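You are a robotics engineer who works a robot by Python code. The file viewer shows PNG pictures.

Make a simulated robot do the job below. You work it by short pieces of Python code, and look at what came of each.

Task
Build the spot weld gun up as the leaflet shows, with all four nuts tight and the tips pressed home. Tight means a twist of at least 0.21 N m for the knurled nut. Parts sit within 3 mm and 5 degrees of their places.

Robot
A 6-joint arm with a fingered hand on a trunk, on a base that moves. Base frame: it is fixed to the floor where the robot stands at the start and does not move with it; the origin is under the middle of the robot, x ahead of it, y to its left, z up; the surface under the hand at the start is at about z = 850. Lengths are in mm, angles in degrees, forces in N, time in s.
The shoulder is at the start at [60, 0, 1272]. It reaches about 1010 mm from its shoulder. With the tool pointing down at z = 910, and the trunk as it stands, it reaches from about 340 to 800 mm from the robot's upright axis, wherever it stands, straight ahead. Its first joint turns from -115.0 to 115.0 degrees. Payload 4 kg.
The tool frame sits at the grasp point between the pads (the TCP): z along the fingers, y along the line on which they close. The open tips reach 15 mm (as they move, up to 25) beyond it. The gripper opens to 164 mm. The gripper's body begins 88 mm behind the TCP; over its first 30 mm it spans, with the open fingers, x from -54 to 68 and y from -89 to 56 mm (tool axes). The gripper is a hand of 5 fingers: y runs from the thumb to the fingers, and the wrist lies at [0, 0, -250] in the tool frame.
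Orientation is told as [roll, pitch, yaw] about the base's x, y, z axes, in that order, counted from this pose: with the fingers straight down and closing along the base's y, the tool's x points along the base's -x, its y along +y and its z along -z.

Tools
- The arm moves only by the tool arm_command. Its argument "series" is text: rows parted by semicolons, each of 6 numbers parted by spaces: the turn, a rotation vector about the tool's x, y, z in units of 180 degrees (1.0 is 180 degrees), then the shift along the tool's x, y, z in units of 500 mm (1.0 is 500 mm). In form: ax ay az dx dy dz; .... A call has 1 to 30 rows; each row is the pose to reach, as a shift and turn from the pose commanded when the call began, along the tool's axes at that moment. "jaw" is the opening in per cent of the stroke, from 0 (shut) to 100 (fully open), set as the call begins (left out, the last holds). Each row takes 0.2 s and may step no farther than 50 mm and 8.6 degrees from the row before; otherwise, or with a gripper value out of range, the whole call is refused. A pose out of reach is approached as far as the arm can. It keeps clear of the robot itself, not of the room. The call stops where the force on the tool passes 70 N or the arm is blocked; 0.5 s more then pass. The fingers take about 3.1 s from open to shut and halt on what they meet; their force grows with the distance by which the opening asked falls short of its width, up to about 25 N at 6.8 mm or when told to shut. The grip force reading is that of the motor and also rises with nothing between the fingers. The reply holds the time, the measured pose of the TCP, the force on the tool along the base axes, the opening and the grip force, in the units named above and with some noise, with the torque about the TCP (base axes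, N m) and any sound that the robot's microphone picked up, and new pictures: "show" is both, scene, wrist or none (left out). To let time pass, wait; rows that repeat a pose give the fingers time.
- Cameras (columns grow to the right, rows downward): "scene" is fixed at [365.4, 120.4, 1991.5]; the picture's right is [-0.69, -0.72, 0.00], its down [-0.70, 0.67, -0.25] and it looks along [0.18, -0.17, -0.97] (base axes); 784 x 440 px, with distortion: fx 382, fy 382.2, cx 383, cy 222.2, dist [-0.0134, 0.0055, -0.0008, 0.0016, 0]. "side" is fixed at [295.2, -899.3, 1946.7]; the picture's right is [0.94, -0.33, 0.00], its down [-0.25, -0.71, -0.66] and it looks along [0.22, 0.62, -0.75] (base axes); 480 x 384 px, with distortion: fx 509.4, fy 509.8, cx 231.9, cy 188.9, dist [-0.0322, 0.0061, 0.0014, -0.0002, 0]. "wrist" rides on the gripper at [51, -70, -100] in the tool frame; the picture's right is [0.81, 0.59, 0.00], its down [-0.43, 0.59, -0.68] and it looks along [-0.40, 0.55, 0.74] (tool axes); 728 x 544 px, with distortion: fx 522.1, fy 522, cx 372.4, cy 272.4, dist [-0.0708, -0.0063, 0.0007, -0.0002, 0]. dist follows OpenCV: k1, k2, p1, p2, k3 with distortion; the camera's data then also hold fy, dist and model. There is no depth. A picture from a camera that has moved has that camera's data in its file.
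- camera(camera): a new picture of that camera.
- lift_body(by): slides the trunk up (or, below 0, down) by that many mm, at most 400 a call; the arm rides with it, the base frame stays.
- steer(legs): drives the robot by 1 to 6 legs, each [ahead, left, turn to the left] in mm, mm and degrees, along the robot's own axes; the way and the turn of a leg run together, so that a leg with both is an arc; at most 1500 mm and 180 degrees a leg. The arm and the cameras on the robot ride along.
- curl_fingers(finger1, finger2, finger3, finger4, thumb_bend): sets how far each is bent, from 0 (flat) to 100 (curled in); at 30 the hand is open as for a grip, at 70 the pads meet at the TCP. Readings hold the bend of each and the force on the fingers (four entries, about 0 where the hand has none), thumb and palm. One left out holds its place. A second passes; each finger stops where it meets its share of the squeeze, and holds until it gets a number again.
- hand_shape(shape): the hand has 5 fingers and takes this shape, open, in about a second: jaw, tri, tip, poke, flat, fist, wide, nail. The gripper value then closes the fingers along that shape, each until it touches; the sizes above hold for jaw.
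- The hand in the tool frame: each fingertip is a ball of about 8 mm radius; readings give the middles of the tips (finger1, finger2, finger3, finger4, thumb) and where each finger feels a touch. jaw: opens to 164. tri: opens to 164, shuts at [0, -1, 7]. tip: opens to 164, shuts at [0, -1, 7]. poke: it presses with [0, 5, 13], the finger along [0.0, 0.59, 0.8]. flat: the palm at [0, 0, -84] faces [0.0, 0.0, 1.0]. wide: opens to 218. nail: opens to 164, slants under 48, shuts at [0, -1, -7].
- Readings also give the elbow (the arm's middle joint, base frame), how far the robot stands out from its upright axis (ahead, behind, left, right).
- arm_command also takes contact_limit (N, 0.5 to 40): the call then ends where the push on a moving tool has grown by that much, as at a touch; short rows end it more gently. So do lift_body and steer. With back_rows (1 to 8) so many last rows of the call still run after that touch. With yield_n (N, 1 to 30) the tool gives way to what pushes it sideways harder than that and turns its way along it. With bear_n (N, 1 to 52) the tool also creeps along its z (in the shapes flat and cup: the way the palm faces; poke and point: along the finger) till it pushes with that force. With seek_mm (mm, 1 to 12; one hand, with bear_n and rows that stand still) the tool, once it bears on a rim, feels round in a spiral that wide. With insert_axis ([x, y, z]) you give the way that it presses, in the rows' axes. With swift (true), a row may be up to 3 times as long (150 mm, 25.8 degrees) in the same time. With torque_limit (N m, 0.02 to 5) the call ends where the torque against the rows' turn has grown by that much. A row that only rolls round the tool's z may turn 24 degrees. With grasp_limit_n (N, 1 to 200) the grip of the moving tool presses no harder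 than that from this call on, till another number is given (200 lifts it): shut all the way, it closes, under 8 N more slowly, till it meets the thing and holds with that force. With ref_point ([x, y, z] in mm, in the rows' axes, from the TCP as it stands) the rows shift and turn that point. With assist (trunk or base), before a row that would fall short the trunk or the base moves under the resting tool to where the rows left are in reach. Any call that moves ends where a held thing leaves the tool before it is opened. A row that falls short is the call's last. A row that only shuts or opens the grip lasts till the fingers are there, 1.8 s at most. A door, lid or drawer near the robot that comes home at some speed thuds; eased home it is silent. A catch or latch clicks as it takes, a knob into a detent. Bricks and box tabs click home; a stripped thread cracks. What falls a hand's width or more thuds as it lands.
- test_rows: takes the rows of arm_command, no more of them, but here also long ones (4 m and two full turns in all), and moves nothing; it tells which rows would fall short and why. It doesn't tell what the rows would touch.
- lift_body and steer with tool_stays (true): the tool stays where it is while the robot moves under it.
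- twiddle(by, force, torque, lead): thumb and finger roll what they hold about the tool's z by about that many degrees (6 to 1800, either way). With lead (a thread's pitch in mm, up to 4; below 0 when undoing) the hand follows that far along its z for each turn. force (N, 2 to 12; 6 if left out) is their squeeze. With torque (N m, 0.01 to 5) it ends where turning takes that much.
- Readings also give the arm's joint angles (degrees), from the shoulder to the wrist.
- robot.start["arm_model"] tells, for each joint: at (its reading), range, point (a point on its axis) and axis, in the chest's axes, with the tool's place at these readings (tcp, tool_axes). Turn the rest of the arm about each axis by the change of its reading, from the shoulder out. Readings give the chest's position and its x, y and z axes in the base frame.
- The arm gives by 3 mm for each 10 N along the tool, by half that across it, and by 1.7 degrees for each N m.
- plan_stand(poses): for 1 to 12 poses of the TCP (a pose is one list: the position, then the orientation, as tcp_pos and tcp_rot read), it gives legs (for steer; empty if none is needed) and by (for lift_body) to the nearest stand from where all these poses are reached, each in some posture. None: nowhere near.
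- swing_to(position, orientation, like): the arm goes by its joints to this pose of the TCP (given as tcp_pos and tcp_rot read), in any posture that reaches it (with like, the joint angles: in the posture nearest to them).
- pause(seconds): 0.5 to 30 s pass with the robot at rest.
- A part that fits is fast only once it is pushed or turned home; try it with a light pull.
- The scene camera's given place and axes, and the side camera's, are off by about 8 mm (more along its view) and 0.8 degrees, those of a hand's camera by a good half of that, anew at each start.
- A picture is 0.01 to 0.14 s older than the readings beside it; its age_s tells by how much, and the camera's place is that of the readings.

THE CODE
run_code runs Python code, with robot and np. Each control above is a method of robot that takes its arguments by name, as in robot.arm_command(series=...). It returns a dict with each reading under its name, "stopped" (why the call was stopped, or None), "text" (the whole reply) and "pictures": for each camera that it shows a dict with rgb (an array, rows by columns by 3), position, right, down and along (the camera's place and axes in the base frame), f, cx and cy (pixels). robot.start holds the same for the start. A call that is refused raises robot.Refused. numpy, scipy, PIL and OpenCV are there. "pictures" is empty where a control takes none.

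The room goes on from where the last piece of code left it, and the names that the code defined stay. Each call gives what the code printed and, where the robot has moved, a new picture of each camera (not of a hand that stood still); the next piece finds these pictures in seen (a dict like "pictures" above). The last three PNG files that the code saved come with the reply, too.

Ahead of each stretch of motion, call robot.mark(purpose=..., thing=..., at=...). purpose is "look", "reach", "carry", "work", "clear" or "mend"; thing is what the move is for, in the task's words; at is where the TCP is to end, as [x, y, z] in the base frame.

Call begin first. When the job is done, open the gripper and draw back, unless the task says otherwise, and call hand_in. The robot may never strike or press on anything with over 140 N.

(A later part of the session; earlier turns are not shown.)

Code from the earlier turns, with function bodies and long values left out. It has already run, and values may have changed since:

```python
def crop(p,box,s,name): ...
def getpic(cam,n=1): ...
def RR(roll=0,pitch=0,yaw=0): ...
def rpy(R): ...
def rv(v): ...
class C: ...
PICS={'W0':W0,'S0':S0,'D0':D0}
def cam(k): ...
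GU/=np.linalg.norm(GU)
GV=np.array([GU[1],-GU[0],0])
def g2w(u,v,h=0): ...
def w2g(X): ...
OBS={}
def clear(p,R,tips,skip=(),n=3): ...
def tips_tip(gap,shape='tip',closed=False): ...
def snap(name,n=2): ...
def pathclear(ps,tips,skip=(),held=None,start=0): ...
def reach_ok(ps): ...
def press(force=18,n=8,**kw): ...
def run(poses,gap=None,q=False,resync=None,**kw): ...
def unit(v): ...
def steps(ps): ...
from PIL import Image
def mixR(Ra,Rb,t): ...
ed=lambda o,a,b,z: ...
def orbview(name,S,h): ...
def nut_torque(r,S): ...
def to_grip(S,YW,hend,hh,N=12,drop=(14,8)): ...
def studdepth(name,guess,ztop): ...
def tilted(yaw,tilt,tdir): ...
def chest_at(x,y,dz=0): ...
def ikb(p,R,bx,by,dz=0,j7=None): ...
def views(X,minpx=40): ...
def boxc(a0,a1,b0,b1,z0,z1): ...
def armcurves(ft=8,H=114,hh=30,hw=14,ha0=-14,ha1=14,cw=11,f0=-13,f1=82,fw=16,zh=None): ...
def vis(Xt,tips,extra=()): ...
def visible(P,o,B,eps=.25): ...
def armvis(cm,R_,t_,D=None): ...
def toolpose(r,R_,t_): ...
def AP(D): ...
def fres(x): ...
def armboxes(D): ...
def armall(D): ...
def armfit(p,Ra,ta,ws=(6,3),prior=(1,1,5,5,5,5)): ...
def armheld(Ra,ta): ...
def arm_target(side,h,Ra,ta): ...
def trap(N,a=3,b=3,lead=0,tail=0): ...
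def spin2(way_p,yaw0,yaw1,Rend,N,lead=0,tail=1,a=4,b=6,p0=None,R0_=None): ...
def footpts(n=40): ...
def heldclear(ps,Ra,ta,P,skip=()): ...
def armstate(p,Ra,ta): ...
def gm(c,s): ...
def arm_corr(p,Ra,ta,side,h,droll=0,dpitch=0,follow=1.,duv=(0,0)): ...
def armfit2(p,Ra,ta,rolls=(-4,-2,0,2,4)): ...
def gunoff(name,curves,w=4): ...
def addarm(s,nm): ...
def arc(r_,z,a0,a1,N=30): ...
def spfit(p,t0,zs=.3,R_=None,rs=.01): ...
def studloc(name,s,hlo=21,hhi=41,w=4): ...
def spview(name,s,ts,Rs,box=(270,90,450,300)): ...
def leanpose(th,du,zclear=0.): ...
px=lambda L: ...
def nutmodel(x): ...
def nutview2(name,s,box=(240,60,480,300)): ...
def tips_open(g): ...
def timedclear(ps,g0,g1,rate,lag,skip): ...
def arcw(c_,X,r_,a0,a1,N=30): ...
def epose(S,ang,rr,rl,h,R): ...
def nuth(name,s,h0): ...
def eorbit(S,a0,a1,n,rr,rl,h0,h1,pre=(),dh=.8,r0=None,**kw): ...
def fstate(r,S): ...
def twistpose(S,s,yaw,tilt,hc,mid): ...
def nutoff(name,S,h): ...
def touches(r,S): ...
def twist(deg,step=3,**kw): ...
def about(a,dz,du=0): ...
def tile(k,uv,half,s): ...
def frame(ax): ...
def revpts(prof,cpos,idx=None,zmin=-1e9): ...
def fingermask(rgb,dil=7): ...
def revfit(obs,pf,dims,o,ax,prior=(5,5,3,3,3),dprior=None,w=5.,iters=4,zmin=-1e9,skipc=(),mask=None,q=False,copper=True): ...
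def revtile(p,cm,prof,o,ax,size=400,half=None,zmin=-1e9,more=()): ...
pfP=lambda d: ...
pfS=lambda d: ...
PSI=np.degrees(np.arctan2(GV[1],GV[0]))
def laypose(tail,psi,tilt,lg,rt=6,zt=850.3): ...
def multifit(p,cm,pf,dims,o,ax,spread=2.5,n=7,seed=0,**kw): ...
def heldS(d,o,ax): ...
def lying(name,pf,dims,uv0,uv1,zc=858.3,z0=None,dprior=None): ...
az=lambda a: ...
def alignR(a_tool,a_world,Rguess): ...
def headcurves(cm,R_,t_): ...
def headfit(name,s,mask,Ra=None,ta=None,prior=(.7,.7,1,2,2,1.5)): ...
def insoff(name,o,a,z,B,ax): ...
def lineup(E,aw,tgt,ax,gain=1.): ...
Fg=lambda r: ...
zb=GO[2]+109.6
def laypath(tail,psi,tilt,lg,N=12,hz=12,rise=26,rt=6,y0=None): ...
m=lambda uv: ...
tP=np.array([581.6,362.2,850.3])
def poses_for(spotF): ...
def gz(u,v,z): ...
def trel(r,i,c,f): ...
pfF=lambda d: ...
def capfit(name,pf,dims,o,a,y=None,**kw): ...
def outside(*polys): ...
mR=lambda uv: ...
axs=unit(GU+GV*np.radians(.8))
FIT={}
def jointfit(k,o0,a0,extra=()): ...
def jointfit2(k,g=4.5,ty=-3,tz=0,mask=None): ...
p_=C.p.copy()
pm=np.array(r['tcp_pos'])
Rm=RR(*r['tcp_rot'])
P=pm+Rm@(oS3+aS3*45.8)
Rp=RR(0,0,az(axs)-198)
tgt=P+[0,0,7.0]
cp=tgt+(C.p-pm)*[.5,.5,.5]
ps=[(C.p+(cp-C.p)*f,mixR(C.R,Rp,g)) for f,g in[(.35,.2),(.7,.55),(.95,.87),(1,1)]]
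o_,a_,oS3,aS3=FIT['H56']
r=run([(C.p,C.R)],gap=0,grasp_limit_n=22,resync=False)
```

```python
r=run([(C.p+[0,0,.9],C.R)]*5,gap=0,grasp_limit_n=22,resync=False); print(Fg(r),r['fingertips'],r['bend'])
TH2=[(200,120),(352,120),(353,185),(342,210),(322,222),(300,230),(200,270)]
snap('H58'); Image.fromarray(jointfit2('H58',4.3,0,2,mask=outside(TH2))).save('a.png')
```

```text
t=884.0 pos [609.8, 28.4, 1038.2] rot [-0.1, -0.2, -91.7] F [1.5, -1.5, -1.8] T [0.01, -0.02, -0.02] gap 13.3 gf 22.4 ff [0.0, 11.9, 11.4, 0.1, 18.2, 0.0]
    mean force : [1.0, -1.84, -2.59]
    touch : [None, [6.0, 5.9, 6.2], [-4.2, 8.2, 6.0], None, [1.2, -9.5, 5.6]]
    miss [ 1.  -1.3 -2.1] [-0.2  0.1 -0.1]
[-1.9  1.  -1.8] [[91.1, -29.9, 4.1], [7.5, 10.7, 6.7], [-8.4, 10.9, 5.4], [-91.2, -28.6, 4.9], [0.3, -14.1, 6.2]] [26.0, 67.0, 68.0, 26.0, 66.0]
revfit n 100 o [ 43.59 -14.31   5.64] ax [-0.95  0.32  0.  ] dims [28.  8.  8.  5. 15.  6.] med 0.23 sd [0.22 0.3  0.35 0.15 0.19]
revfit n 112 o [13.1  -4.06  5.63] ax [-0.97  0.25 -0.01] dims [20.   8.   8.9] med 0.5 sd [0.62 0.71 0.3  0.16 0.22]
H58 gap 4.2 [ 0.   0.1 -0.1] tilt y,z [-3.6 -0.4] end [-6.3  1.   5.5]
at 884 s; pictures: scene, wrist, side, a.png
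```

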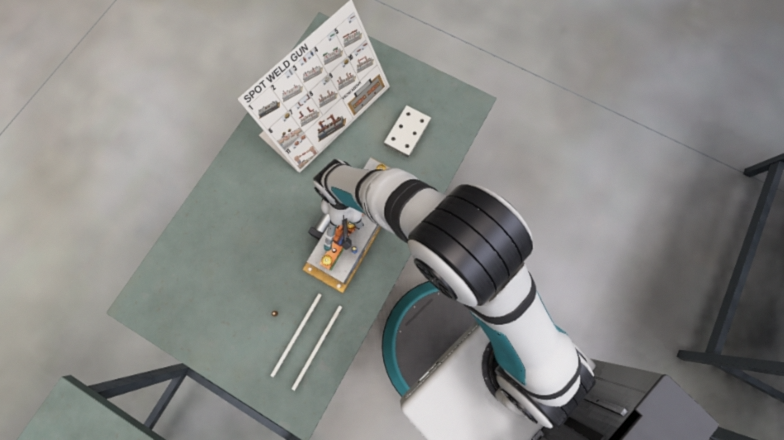

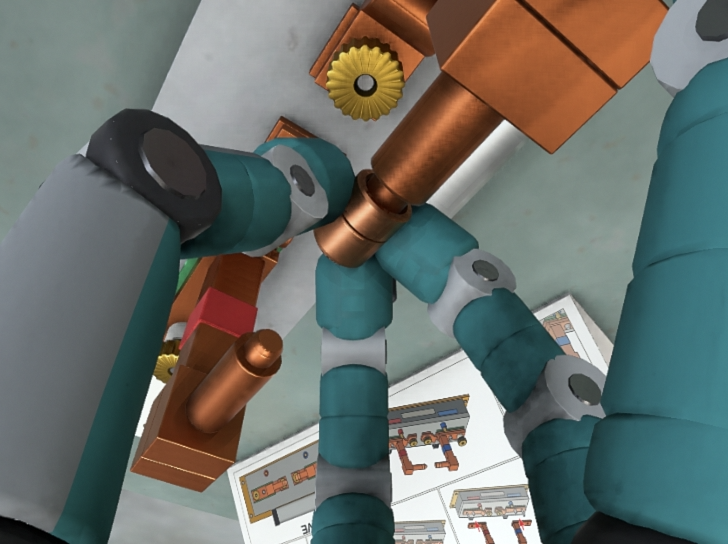

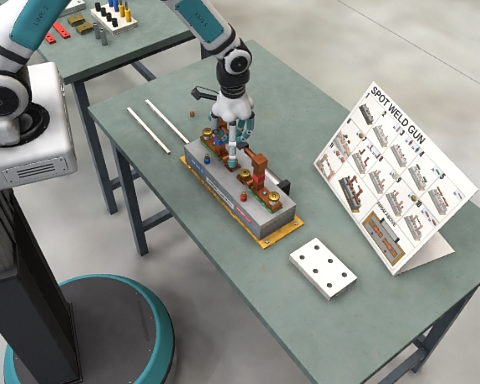

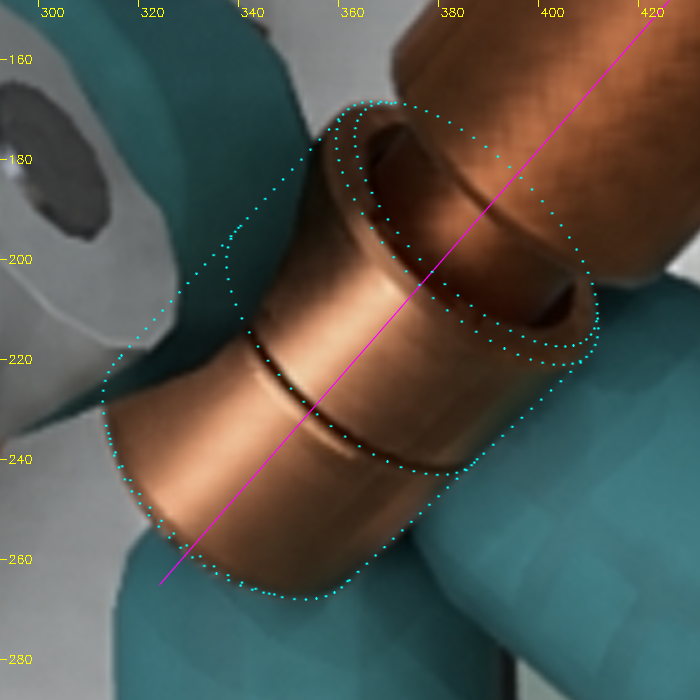

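```python
robot.mark(purpose='work',thing='flat tip',at=[float(x) for x in C.p+axs*4.3])
pv=C.p+axs*12; D=rv([0,0,2.5]); p_=pv+D@(C.p-pv)-[0,0,.8]; R_=D@C.R
r=run([(p_+axs*1.5,R_)],resync=False); print(Fg(r))
r=press(18,n=8,insert_axis=[float(x) for x in C.R.T@axs]); print(Fg(r),w2g(np.array(r['tcp_pos'])))
snap('H59'); crop(PICS['H59'],(270,100,470,300),4,'a.png')
```

```text
t=884.5 pos [610.2, 28.8, 1038.1] rot [0.1, 0.0, -89.1] F [0.9, -3.2, -0.2] T [-0.05, -0.02, -0.04] gap 13.2 gf 22.0 ff [0.0, 11.9, 11.9, 0.0, 19.3, 0.1]
    touch : [None, [6.0, 6.7, 6.8], [-5.8, 8.9, 5.9], None, [1.1, -8.7, 5.9]]
    miss [ 1.3 -2.5 -1.4] [ 0.  -0.1 -0. ]
[-3.3 -0.1 -0.2]
t=886.4 pos [610.4, 34.1, 1038.0] rot [0.2, -0.1, -89.0] F [3.0, -13.9, 0.3] T [-0.08, -0.01, 0.04] gap 13.6 gf 21.9 ff [0.0, 12.6, 14.3, 0.1, 20.9, 0.0]
    mean force : [2.31, -10.15, -0.06]
    touch : [None, [5.1, 6.2, 6.1], [-5.6, 8.1, 6.0], None, [1.0, -8.3, 5.5]]
    heard : snap
    miss [ 1.5  2.8 -1.5] [-0.1 -0.2  0.1]
[-14.2  -1.2   0.3] [ 29.74   1.21 114.52]
at 886 s; pictures: scene, wrist, side, a.png
```

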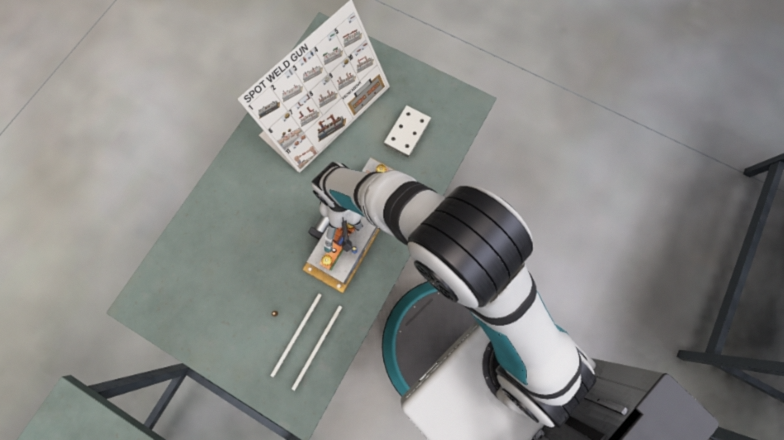

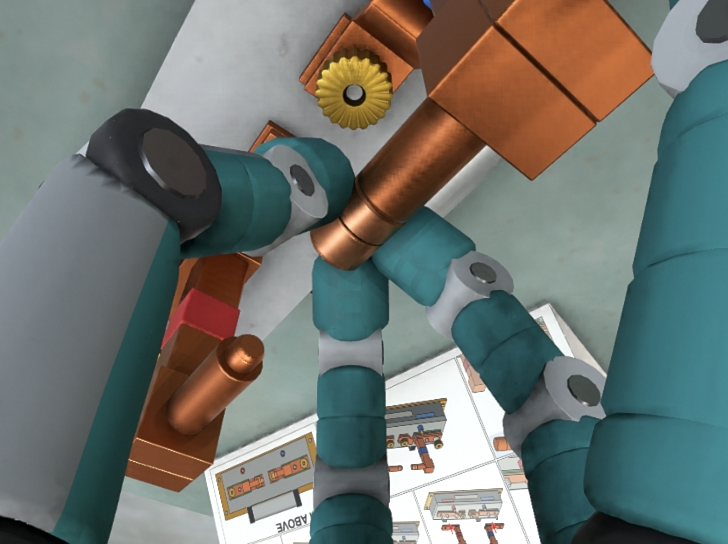

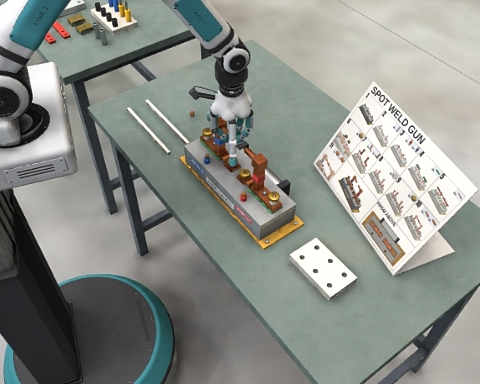

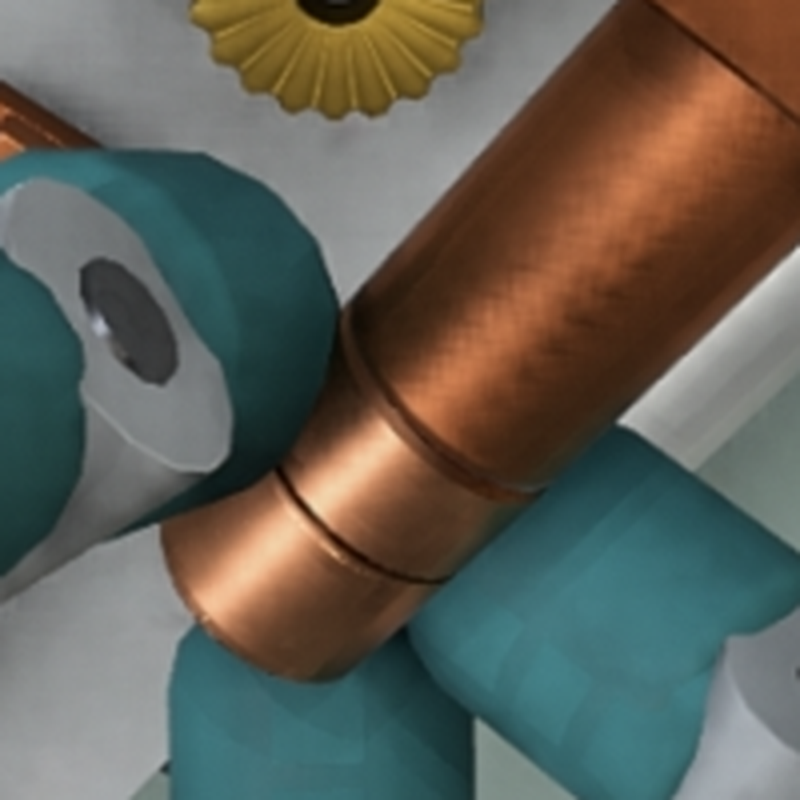

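```python
p_=C.p.copy()
r=run([(p_-axs*x,C.R) for x in(4,8,10.5,10.5)],resync=False); print(Fg(r),w2g(np.array(r['tcp_pos'])),w2g(C.p))
snap('H60'); crop(PICS['H60'],(270,100,470,300),4,'a.png')
```

```text
t=887.4 pos [610.1, 32.1, 1038.6] rot [0.1, 0.0, -89.1] F [0.5, 2.9, 0.7] T [-0.02, -0.01, -0.05] gap 14.2 gf 22.0 ff [0.1, 14.2, 9.7, 0.1, 18.0, 0.0]
    touch : [None, [7.8, 5.3, 6.0], [-2.0, 7.3, 5.3], None, [0.9, -9.7, 6.0]]
    miss [-0.5  6.7 -0.9] [ 0.  -0.1 -0. ]
[2.6 1.3 0.7] [ 27.91   0.34 115.12] [ 21.4   -1.17 115.97]
at 887 s; pictures: scene, wrist, side, a.png
```

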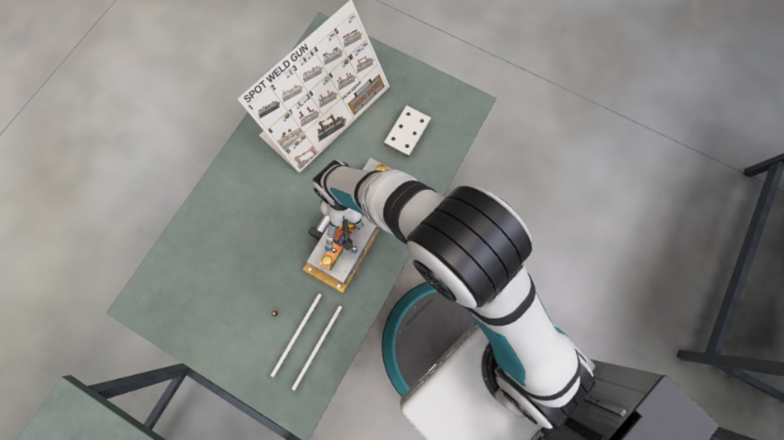

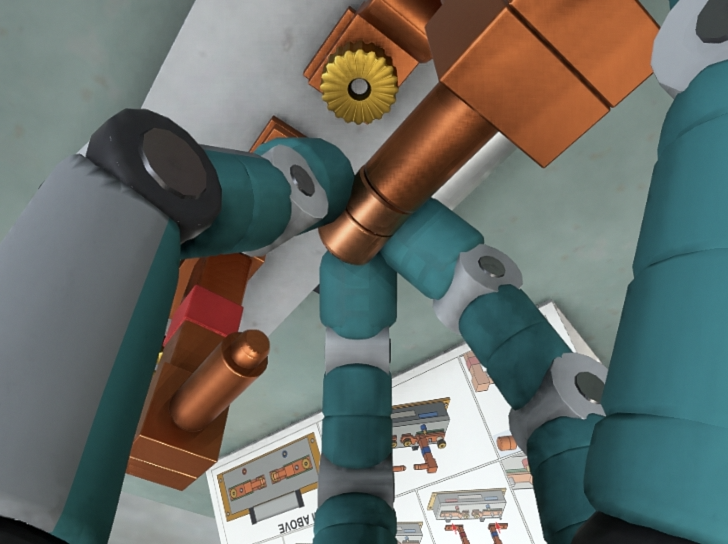

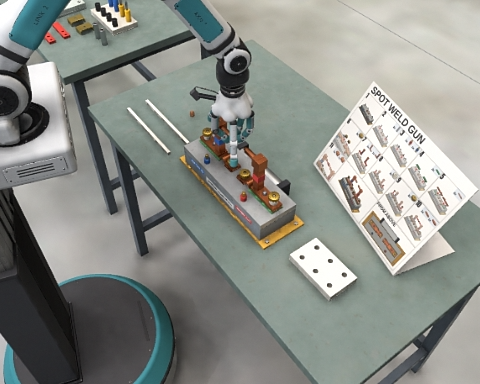

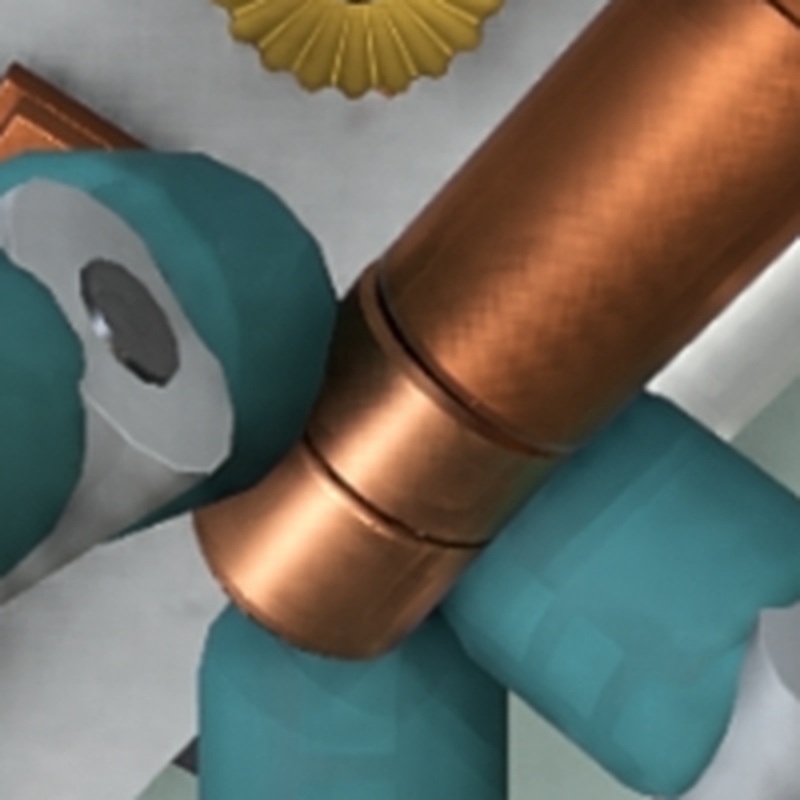

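```python
C.p=np.array(r['tcp_pos'],float)-axs*1.5
OBS['capL']=('b',g2w(33,0,0)[:2],PSI,8,10,zb-8,zb+8)
cm=cam('H37'); dP=[20,8,12.6,3.2]
oP,aP,dd=multifit(PICS['H37'],cm,pfP,dP,tP,[0,0,1],prior=(.3,.3,3,3,.4),w=6,spread=1.2,n=5,skipc=(2,),mask=lambda uv:uv[:,1]<62+np.maximum(0,uv[:,0]-100)*.7)
fall=GU.copy(); psiD=az(fall)+54-180; RD=RR(0,0,psiD); print(psiD)
f2t=np.array([.588*24.5,.809*24.5,16.2]); tD=np.r_[oP[:2],870]+fall*3-RD@f2t; hov=tD+[0,0,6]
p1=C.p+[0,0,20]
ps1=[(C.p+axs*1.2,C.R),(C.p+axs*1.2,C.R),(C.p+axs*1.2+[0,0,7],C.R),(p1,C.R)]
ps2=spin2([p1+[0,0,40],p1+[0,0,45]+GU*150+GV*20,hov+[0,0,130]-GU*10,hov+[0,0,30],hov],rpy(C.R)[2],psiD,RD,16,lead=1,tail=3,a=2,b=5,p0=p1,R0_=C.R)
print(steps(ps1+ps2),pathclear(ps1+ps2,tips_tip(34)),pathclear(ps1+ps2,tips_tip(34),start=4))
# right-hand insertion: how far may finger 4 sink?
Ri=RR(0,0,az(GU)-162)
for u in(-8,-19):
    for t4 in([-113,-36.7,-11],[-108,-35,-7],[-103,-33,-2],[-90,-29,4.5]):
        t=tips_tip(12,closed=True); t[3]=t4; print(u,t4,clear(g2w(u,0,118.5),Ri,t,skip=('shR',),n=2))
```

```text
revfit n 88 o [582.44 363.06 849.31] ax [0.   0.02 1.  ] dims [20.   8.  12.6  3.2] med 0.23 sd [0.23 0.23 0.12 0.14 0.35]
-18.796117976304572
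(np.float64(35.2), np.float64(7.2)) [(7.2, 'capL', 'f5.2', 0), (7.2, 'shLm', 'f5.2', 0), (7.5, 'tipP', 'f2.2', 19), (26.4, 'Lhead', 'f2.2', 5)] [(7.5, 'tipP', 'f2.2', 19), (12.7, 'capL', 'f5.2', 4), (12.8, 'shLm', 'f5.2', 4), (26.4, 'Lhead', 'f2.2', 5)]
-8 [-113, -36.7, -11] [(4.5, 'capL', 'f2.2'), (13.8, 'shLm', 'f2.1')]
-8 [-108, -35, -7] [(4.5, 'capL', 'f2.2'), (9.1, 'Rhead', 'f4.2')]
-8 [-103, -33, -2] [(0.7, 'Rhead', 'f4.2'), (4.5, 'capL', 'f2.2')]
-8 [-90, -29, 4.5] [(-10.6, 'Rhead', 'f4.2'), (4.5, 'capL', 'f2.2')]
-19 [-113, -36.7, -11] [(13.0, 'capL', 'f2.1'), (23.4, 'shLm', 'f2.1')]
-19 [-108, -35, -7] [(13.0, 'capL', 'f2.1'), (18.3, 'Rhead', 'f4.2')]
-19 [-103, -33, -2] [(9.5, 'Rhead', 'f4.2'), (13.0, 'capL', 'f2.1')]
-19 [-90, -29, 4.5] [(-1.3, 'Rhead', 'f4.2'), (13.0, 'capL', 'f2.1')]
at 887 s; pictures: none, as the robot has not moved
```

```python
print(C.p, rpy(C.R))
print(len(ps1),len(ps2)); print(ps1[-1][0], ps2[-1][0], rpy(ps2[-1][1])); print(hov,tD)
print(reach_ok(ps1+ps2) if len(ps1+ps2)<=30 else None)
```

```text
<lambda> (r)
[ 610.52   30.66 1038.6 ] [  0.    0.  -89.1]
4 16
[ 610.52   30.66 1058.6 ] [588.81 342.52 892.2 ] [  0.    0.  -18.8]
[588.81 342.52 892.2 ] [588.81 342.52 886.2 ]
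None
at 887 s; pictures: scene, wrist, side
```

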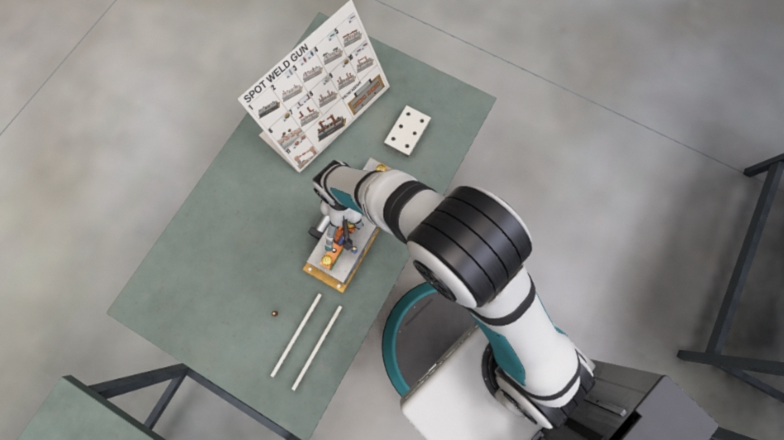

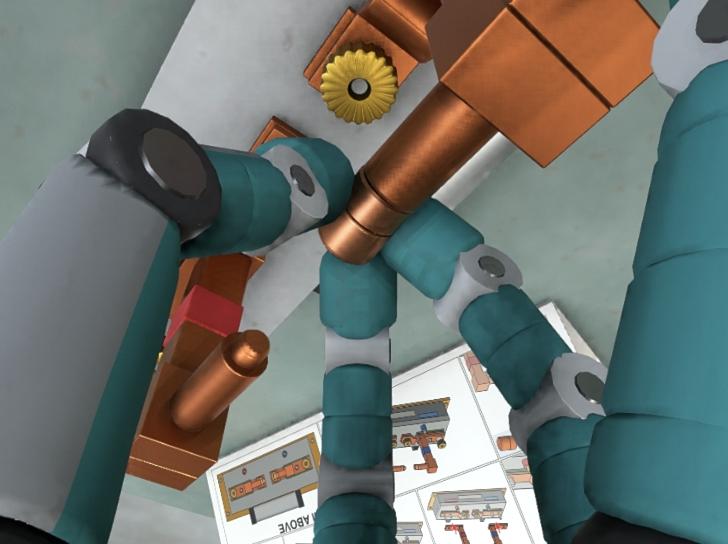

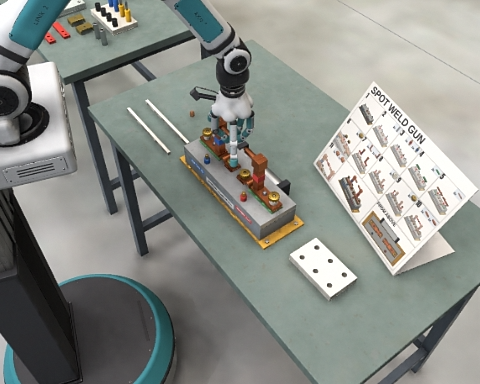

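```python
robot.mark(purpose="clear",thing="flat tip",at=[float(x) for x in ps1[-1][0]])
r=run(ps1,gap=34,resync=False)
print(r['stopped'])
if not r['stopped']:
    snap('H61')
    robot.mark(purpose="reach",thing="pointed tip",at=[float(x) for x in tD])
    r=run(ps2)
    snap('H62')
```

```text
t=888.7 pos [610.1, 31.3, 1061.0] rot [0.1, 0.0, -89.0] F [-0.1, -0.3, -0.5] T [0.0, -0.02, -0.03] gap 33.4 gf 0.0 ff [0.1, 0.0, 0.0, 0.1, 0.0, 0.0]
    miss [-0.4  0.6  2.4] [ 0.  -0.1  0.1]
None
t=892.4 pos [588.3, 342.5, 893.7] rot [0.0, 0.1, -18.7] F [-0.1, -0.1, 0.1] T [-0.01, 0.01, -0.03] gap 34.3 gf 0.0 ff [0.1, 0.0, 0.1, 0.0, 0.0, 0.0]
    miss [-0.5 -0.   1.5] [0.  0.1 0.1]
at 892 s; pictures: scene, wrist, side
```

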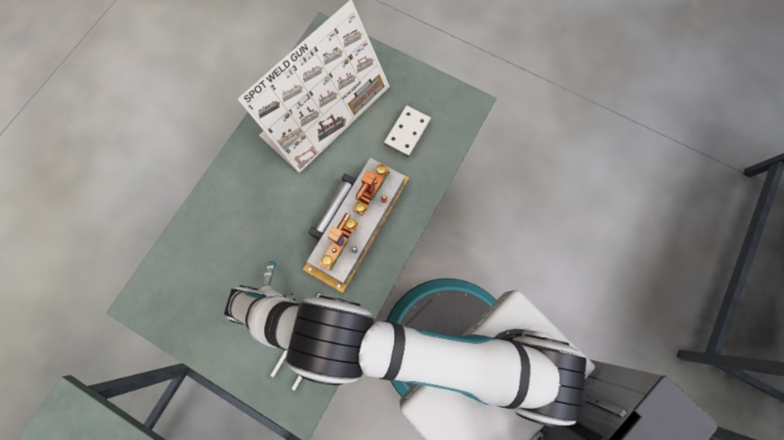

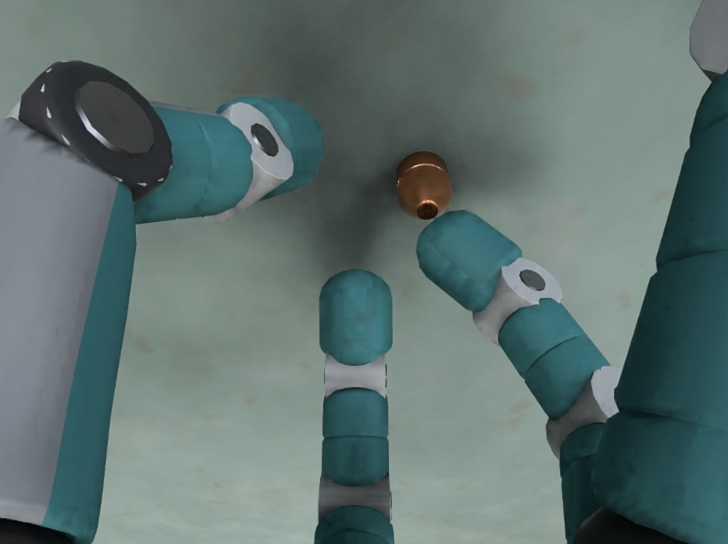

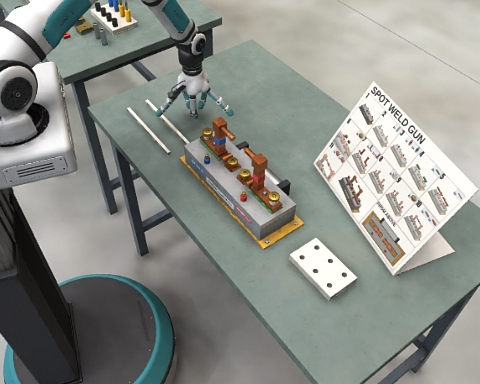

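```python
p=PICS['H62']; cm=cam('H62'); rr=p['r']
print(rr['tcp_pos'],rr['tcp_rot'],rr['fingertips'])
print(pfP(dP))
o,a,dd=multifit(p,cm,pfP,dP,[oP[0],oP[1],850.],np.array([0,0,1.]),prior=(5,5,.3,.05,.05),w=6,spread=1.5,n=5)
print(o,a,dd)
t1=revtile(p,cm,pfP(dd),o,a,size=500)
Rm=RR(*rr['tcp_rot']); f2=np.array(rr['tcp_pos'])+Rm@np.array(rr['fingertips'][1]); top=o+a*20
sd=np.cross([0,0,1.],fall)
print('f2 rel top',np.round([(f2-top)@fall,(f2-top)@sd,(f2-top)[2]],2), 'f2 nominal',np.round([(np.array(rr['tcp_pos'])+Rm@np.array(tips_tip(34)[1])-top)@v for v in (fall,sd,np.array([0,0,1.]))],2))
Image.fromarray(t1).save('a.png'); Image.fromarray(PICS['H61']['rgb']).save('b.png')
```

```text
[588.3, 342.5, 893.7] [0.0, 0.1, -18.7] [[110.8, -36.8, -8.8], [14.9, 19.7, 5.8], [-15.1, 20.2, 5.1], [-111.8, -37.1, -10.4], [0.3, -24.6, 8.0]]
[(0, 0), (0, 8), (12.6, 8), (20, 3.2), (20, 0)]
revfit n 147 o [582.77 363.2  849.85] ax [-0.    0.01  1.  ] dims [20.   8.  12.6  3.2] med 0.27 sd [0.29 0.46 0.09 0.05 0.05]
[582.77 363.2  849.85] [-0.    0.01  1.  ] [20.   8.  12.6  3.2]
f2 rel top [ 3.14  1.38 18.08] f2 nominal [ 3.45  0.9  17.38]
at 892 s; pictures: a.png, b.png
```

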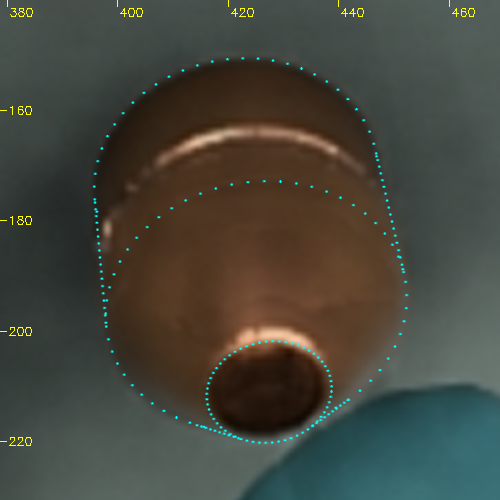

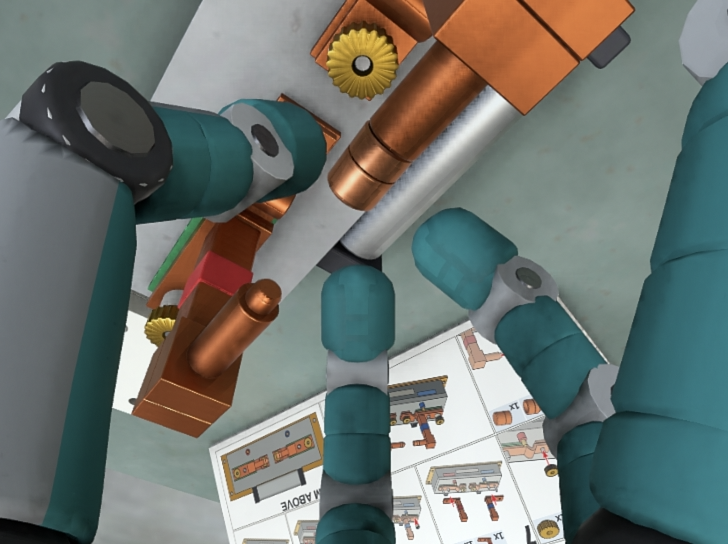

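```python
oP=o.copy(); topP=o+np.array([0,0,20.])
d=-1.1*sd-0.3*fall
P0=C.p.copy()
ps=[(P0+d*k+[0,0,-z],C.R) for k,z in [(.7,3.),(1,6.),(1,7.8),(1,8.7),(1,8.7)]]
robot.mark(purpose="work",thing="pointed tip",at=[float(x) for x in ps[-1][0]+fall*21])
r=run(ps,resync=False)
print(r.get('touch'),trel(r,1,topP,fall),r['fingertips'][1])
snap('H63')
```

```text
t=893.9 pos [589.1, 343.0, 885.1] rot [0.1, 0.1, -18.7] F [-1.1, 0.3, 2.6] T [0.05, 0.03, 0.0] gap 33.6 gf 0.2 ff [0.0, 2.5, 0.0, 0.0, 0.0, 0.1]
    touch : [None, [13.2, 18.3, 15.4], None, None, None]
    miss [-0.8  0.4  1.4] [0.1 0.1 0.1]
[None, [13.2, 18.3, 15.4], None, None, None] [ 1.4 -0.1 -0.1] [14.8, 18.8, 6.4]
at 894 s; pictures: scene, wrist, side
```

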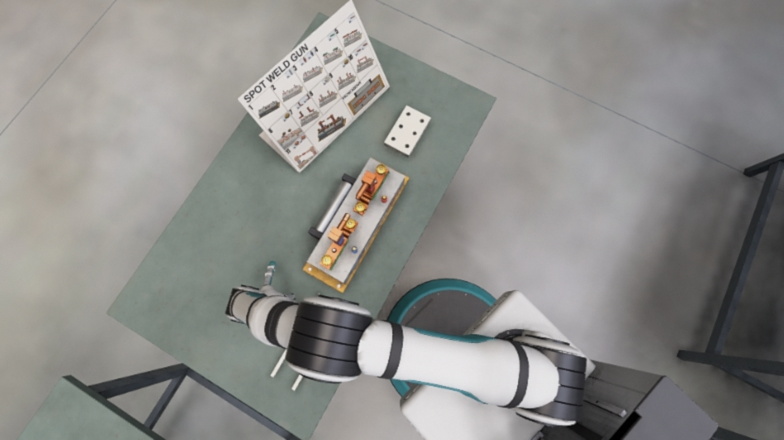

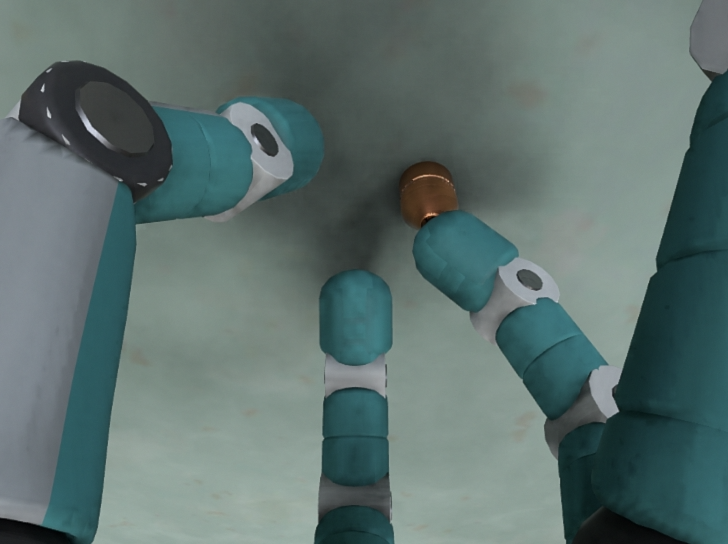

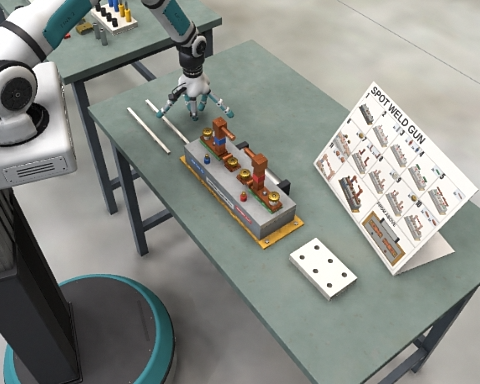

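```python
P0=C.p.copy()
ps=[(P0+fall*s+[0,0,z],C.R) for s,z in [(2,.2),(5.5,.7),(9,.8),(12.5,.5),(15.5,0),(18,-.4),(20.3,.2),(21.5,3)]]
r=run(ps,resync=False)
print(r.get('touch'),r['fingertips'][1],r.get('sound'))
snap('H64')
```

```text
t=895.8 pos [582.5, 363.3, 888.1] rot [0.0, 0.1, -18.7] F [0.9, -0.5, -0.3] T [-0.02, 0.07, -0.03] gap 33.6 gf 0.1 ff [0.0, 0.0, 0.0, 0.0, 0.0, 0.0]
    miss [-1.   0.2  1.4] [0.  0.1 0.1]
None [14.8, 21.0, 7.1] None
at 896 s; pictures: scene, wrist, side
```

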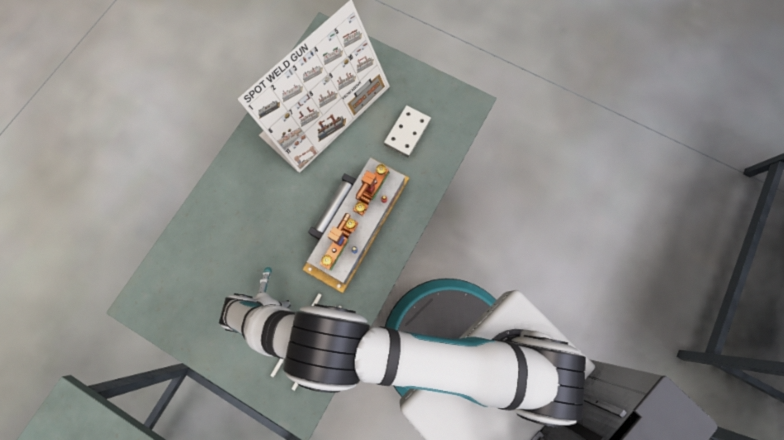

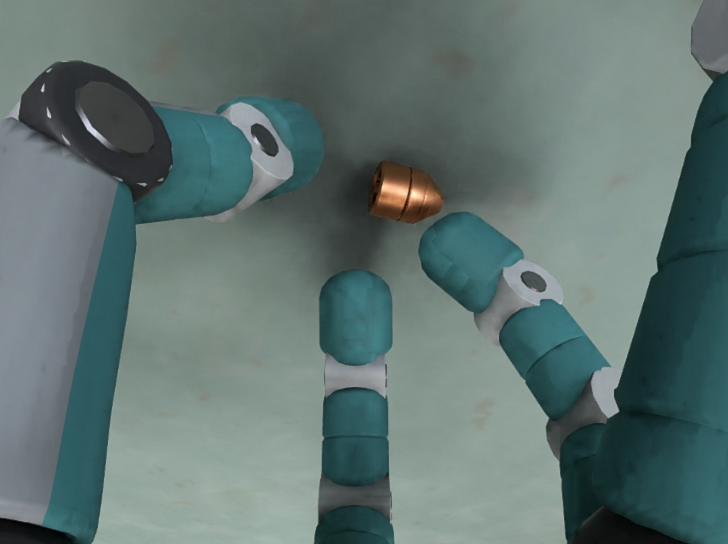

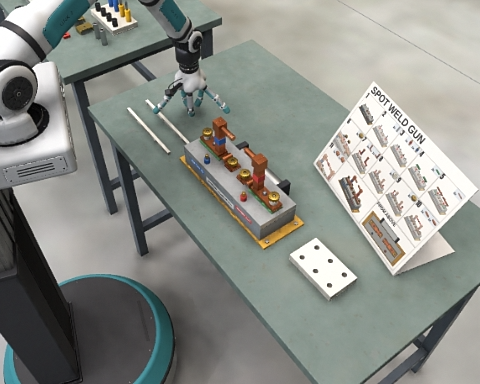

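```python
o,a,dd=lying('H64',pfP,dP,(377,188),(441,200))
print(o,a,az(a),np.degrees(np.arcsin(a[2])))
p=PICS['H64']; cm=cam('H64')
t1=revtile(p,cm,pfP(dd),o,a,size=600)
Image.fromarray(t1).save('a.png')
# level hypothesis
o2,a2,_=revfit([(p,cm)],pfP,dP,np.array([o[0],o[1],858.0]),unit(np.array([a[0],a[1],0])),prior=(4,4,4,3,3),w=4)
print(o2,a2)
```

```text
revfit n 159 o [582.79 370.08 856.68] ax [-0.34  0.94  0.02] dims [20.   8.  12.6  3.2] med 0.29 sd [0.5  0.54 0.52 0.31 0.13]
[582.79 370.08 856.68] [-0.34  0.94  0.02] 109.66407809371871 1.3178552020575374
revfit n 159 o [582.81 370.1  856.6 ] ax [-0.34  0.94  0.02] dims [20.   8.  12.6  3.2] med 0.42 sd [0.51 0.57 0.57 0.33 0.16]
[582.81 370.1  856.6 ] [-0.34  0.94  0.02]
at 896 s; pictures: a.png
```

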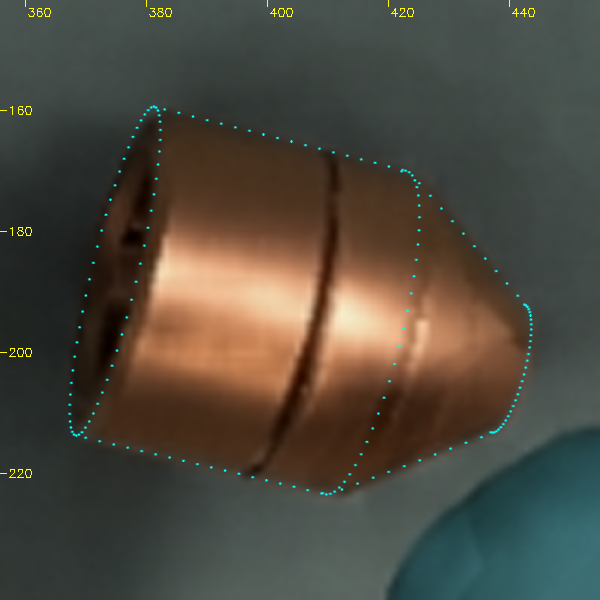

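```python
cp=np.array(cm['position']); oL=o+(cp-o)*(857.6-o[2])/(cp[2]-o[2]); aL=unit(np.array([a[0],a[1],0]))
psi2=az(aL)-162; R2=RR(0,0,psi2); tG=oL+12*aL; tG[2]=865.4
print(oL,psi2,tG,C.p,np.array(p['r']['tcp_pos'])-C.p)
print(list(OBS.keys()))
for nm,tp in [('open',tips_tip(34)),('closed',tips_tip(17,closed=True))]:
    print(nm,clear(tG,R2,tp,('tipP','table'),4))
```

```text
[582.31 369.72 857.6 ] -52.335921906281285 [578.28 381.02 865.4 ] [583.51 363.09 886.73] [-1.01  0.21  1.38]
['table', 'gun', 'gunplate', 'cylinder', 'studL', 'studR', 'tray', 'leaflet', 'dowR', 'dowL', 'padL', 'padR', 'fitL', 'fitL2', 'fitR', 'fitR2', 'greenR', 'tipP', 'greenL', 'rail1', 'rail2', 'strapL', 'humpL', 'strapR', 'humpR', 'nutL', 'nutR', 'Rfoot', 'Rcol', 'Rhead', 'Lfoot', 'Lcol', 'Lhead', 'spR', 'spL', 'nutLo', 'nutRo', 'shR', 'shLm', 'capL']
open [(9.2, 'rail1', 'f1.2'), (42.5, 'gunplate', 'f4.2'), (67.3, 'gun', 'f4.2'), (74.6, 'rail2', 'f1.2')]
closed [(19.7, 'rail1', 'f1.2'), (67.2, 'gunplate', 'f4.2'), (91.0, 'rail2', 'f1.2'), (94.5, 'gun', 'f4.2')]
at 896 s; pictures: none, as the robot has not moved
```

```python
for f1 in ([113,-36.7,-11],[106,-34.5,-4.5],[100,-32.5,0],[94,-30.5,3.5],[86,-28,7]):
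    tp=tips_tip(17); tp[0]=f1; tp[3]=[-f1[0]]+f1[1:]
    print(f1,clear(tG,R2,tp,('tipP','table'),1))
off=np.array(p['r']['tcp_pos'])-C.p
h1=tG+[0,0,5.0]-off*0.6
ps=spin2([C.p+(h1-C.p)*[.6,.6,0],h1+[0,0,12],h1],-18.8,psi2,R2,8,lead=0,tail=2,a=2,b=3)
# clearance of fingertips from the lying tip
def tipclear(ps,o_,a_,gap):
    out=[]
    for pp,Rr in ps:
        X=pp+np.array(tips_tip(gap))[[1,2,4]]@Rr.T; t=np.clip((X-o_)@a_,0,14); dist=np.linalg.norm(X-o_-t[:,None]*a_,axis=1)-17; out.append(round(dist.min(),1))
    return out
print(tipclear(ps,oL,aL,34)); print(steps(ps)); print(pathclear(ps,tips_tip(34),('tipP',))); reach_ok(ps)
```

```text
[113, -36.7, -11] [(9.2, 'rail1', 'f1.2')]
[106, -34.5, -4.5] [(8.6, 'rail1', 'f1.2')]
[100, -32.5, 0] [(11.1, 'rail1', 'f1.2')]
[94, -30.5, 3.5] [(14.7, 'rail1', 'f1.2')]
[86, -28, 7] [(19.7, 'rail1', 'f1.2')]
[np.float64(6.3), np.float64(7.4), np.float64(8.7), np.float64(9.4), np.float64(9.0), np.float64(8.0), np.float64(7.1), np.float64(6.9)]
(np.float64(5.0), np.float64(8.9))
[(4.4, 'table', 'f5.2', 7), (13.0, 'rail1', 'f1.2', 7)]
at 896 s; pictures: scene, wrist, side
```

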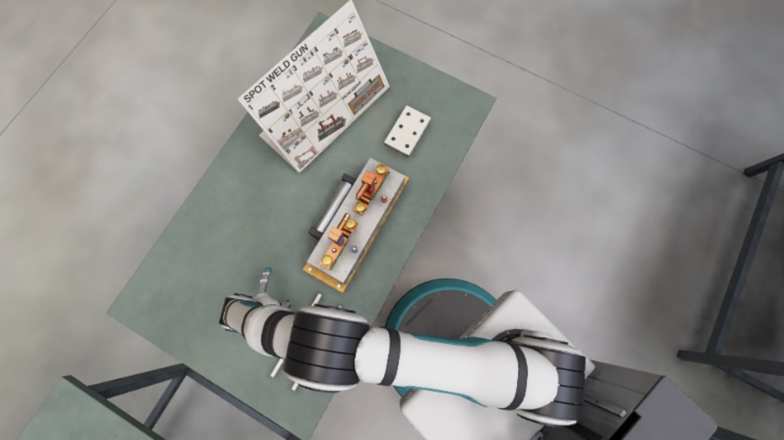

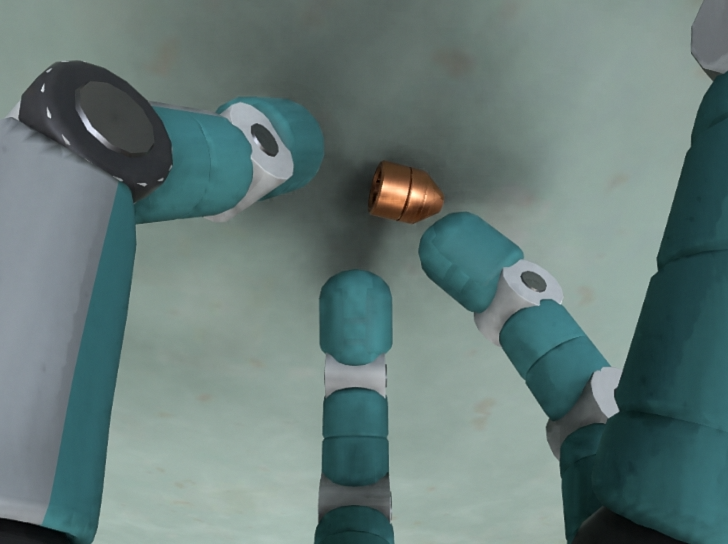

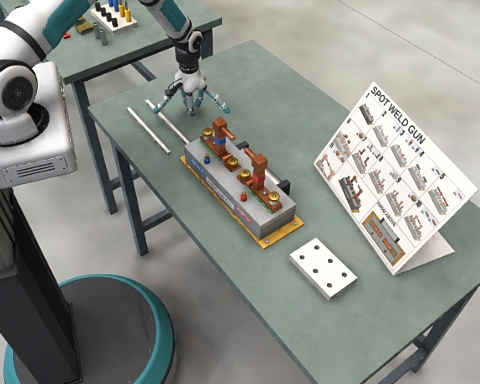

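```python
ps=spin2([C.p+(h1-C.p)*[.6,.6,0],h1+[0,0,12],h1],-18.8,psi2,R2,9,lead=0,tail=2,a=2,b=3)
print(steps(ps),min(tipclear(ps,oL,aL,34)))
robot.mark(purpose="reach",thing="pointed tip",at=[float(x) for x in tG])
r=run(ps)
snap('H65'); p=PICS['H65']; cm=cam('H65')
o,a,dd=multifit(p,cm,pfP,dP,oL,aL,prior=(4,4,3,3,3),w=6,spread=1,n=4)
Image.fromarray(revtile(p,cm,pfP(dd),o,a,size=500)).save('a.png')
rr=p['r']; Rm=RR(*rr['tcp_rot']); pm=np.array(rr['tcp_pos'])
print('tool frame: point 12 from mouth',Rm.T@(o+12*a-pm),'axis',Rm.T@a,az(Rm.T@a))
```

```text
(np.float64(4.3), np.float64(7.0)) 6.3
t=898.0 pos [579.6, 380.9, 871.5] rot [-0.2, 0.0, -52.3] F [-0.4, -0.9, 0.3] T [-0.03, -0.02, 0.0] gap 33.6 gf 0.0 ff [0.1, 0.0, 0.0, 0.0, 0.0, 0.0]
    miss [0.7 0.  1.9] [-0.1  0.2  0. ]
revfit n 168 o [585.1  369.56 856.34] ax [-0.3   0.95 -0.05] dims [20.   8.  12.6  3.2] med 0.4 sd [0.71 0.72 0.51 0.36 0.09]
tool frame: point 12 from mouth [-1.1   1.65 15.7 ] axis [0.94 0.35 0.04] 20.40968864716426
at 898 s; pictures: scene, wrist, side, a.png
```

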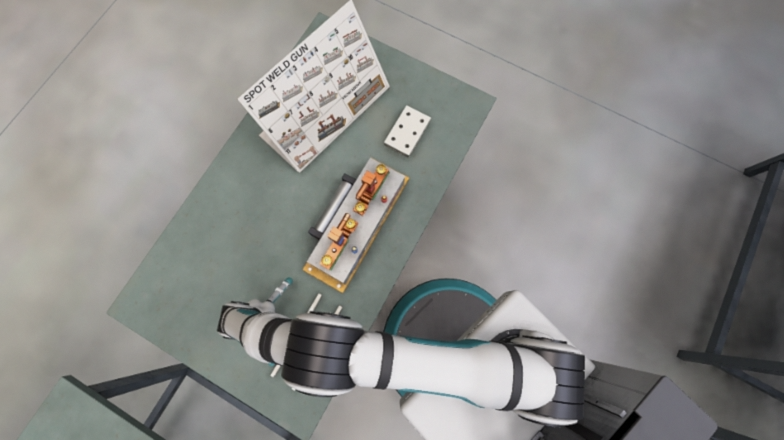

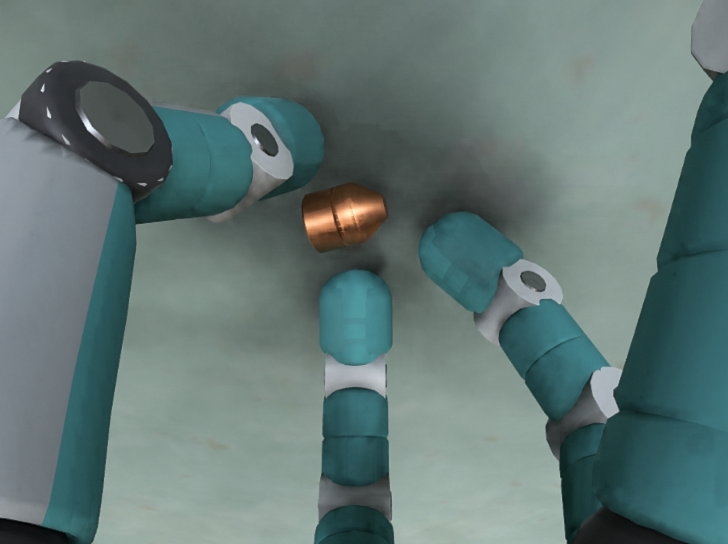

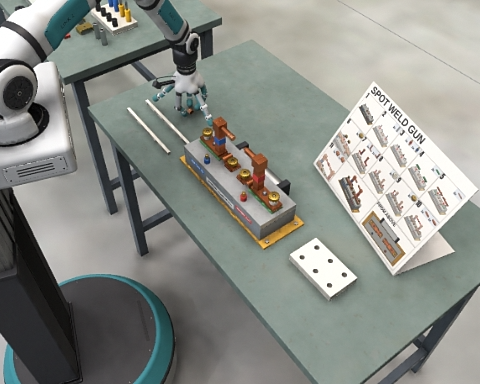

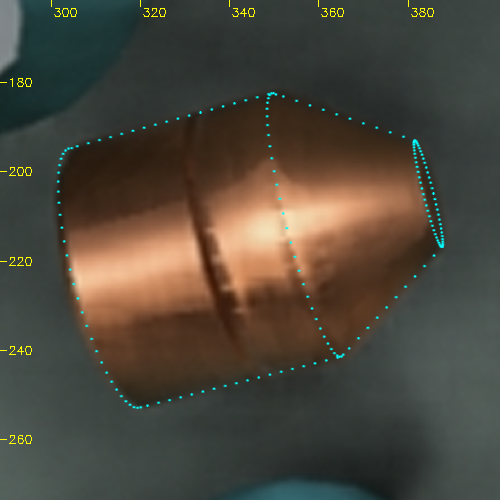

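```python
d=Rm@np.array([-.3,.6,0]); P0=C.p.copy()
r=run([(P0+d*.6+[0,0,-3],C.R),(P0+d+[0,0,-5.2],C.R),(P0+d+[0,0,-5.9],C.R)],resync=False)
if np.linalg.norm(r['ft_force'])<4:
    r=run([(C.p,C.R)],gap=0,resync=False,grasp_limit_n=22)
    print(r['bend'],r['fingertips'])
snap('H66')
```

```text
t=898.8 pos [579.6, 381.5, 866.5] rot [-0.1, 0.0, -52.3] F [-0.2, 0.6, 0.5] T [0.03, 0.0, -0.05] gap 33.6 gf 0.0 ff [0.0, 1.9, 0.1, 0.1, 0.0, 0.0]
    touch : [None, [13.5, 18.8, 15.9], None, None, None]
    miss [-0.3  0.5  2. ] [-0.1  0.1  0. ]
t=899.7 pos [579.3, 381.2, 866.5] rot [-0.1, 0.0, -52.3] F [-0.2, 0.3, 4.2] T [0.0, 0.03, 0.02] gap 14.2 gf 0.0 ff [0.0, 1.4, 1.0, 0.0, 2.3, 0.0]
    mean force : [0.28, 0.53, 2.01]
    touch : [None, [7.8, 11.3, 14.0], [-6.8, 9.3, 10.8], None, [-0.1, -12.8, 13.8]]
    miss [-0.6  0.2  2. ] [-0.1  0.1  0. ]
[0.0, 66.0, 66.0, 0.0, 67.0] [[112.2, -37.1, -9.8], [10.4, 12.4, 7.2], [-9.9, 13.3, 6.8], [-111.8, -37.1, -10.4], [-0.8, -15.5, 7.2]]
at 900 s; pictures: scene, wrist, side
```

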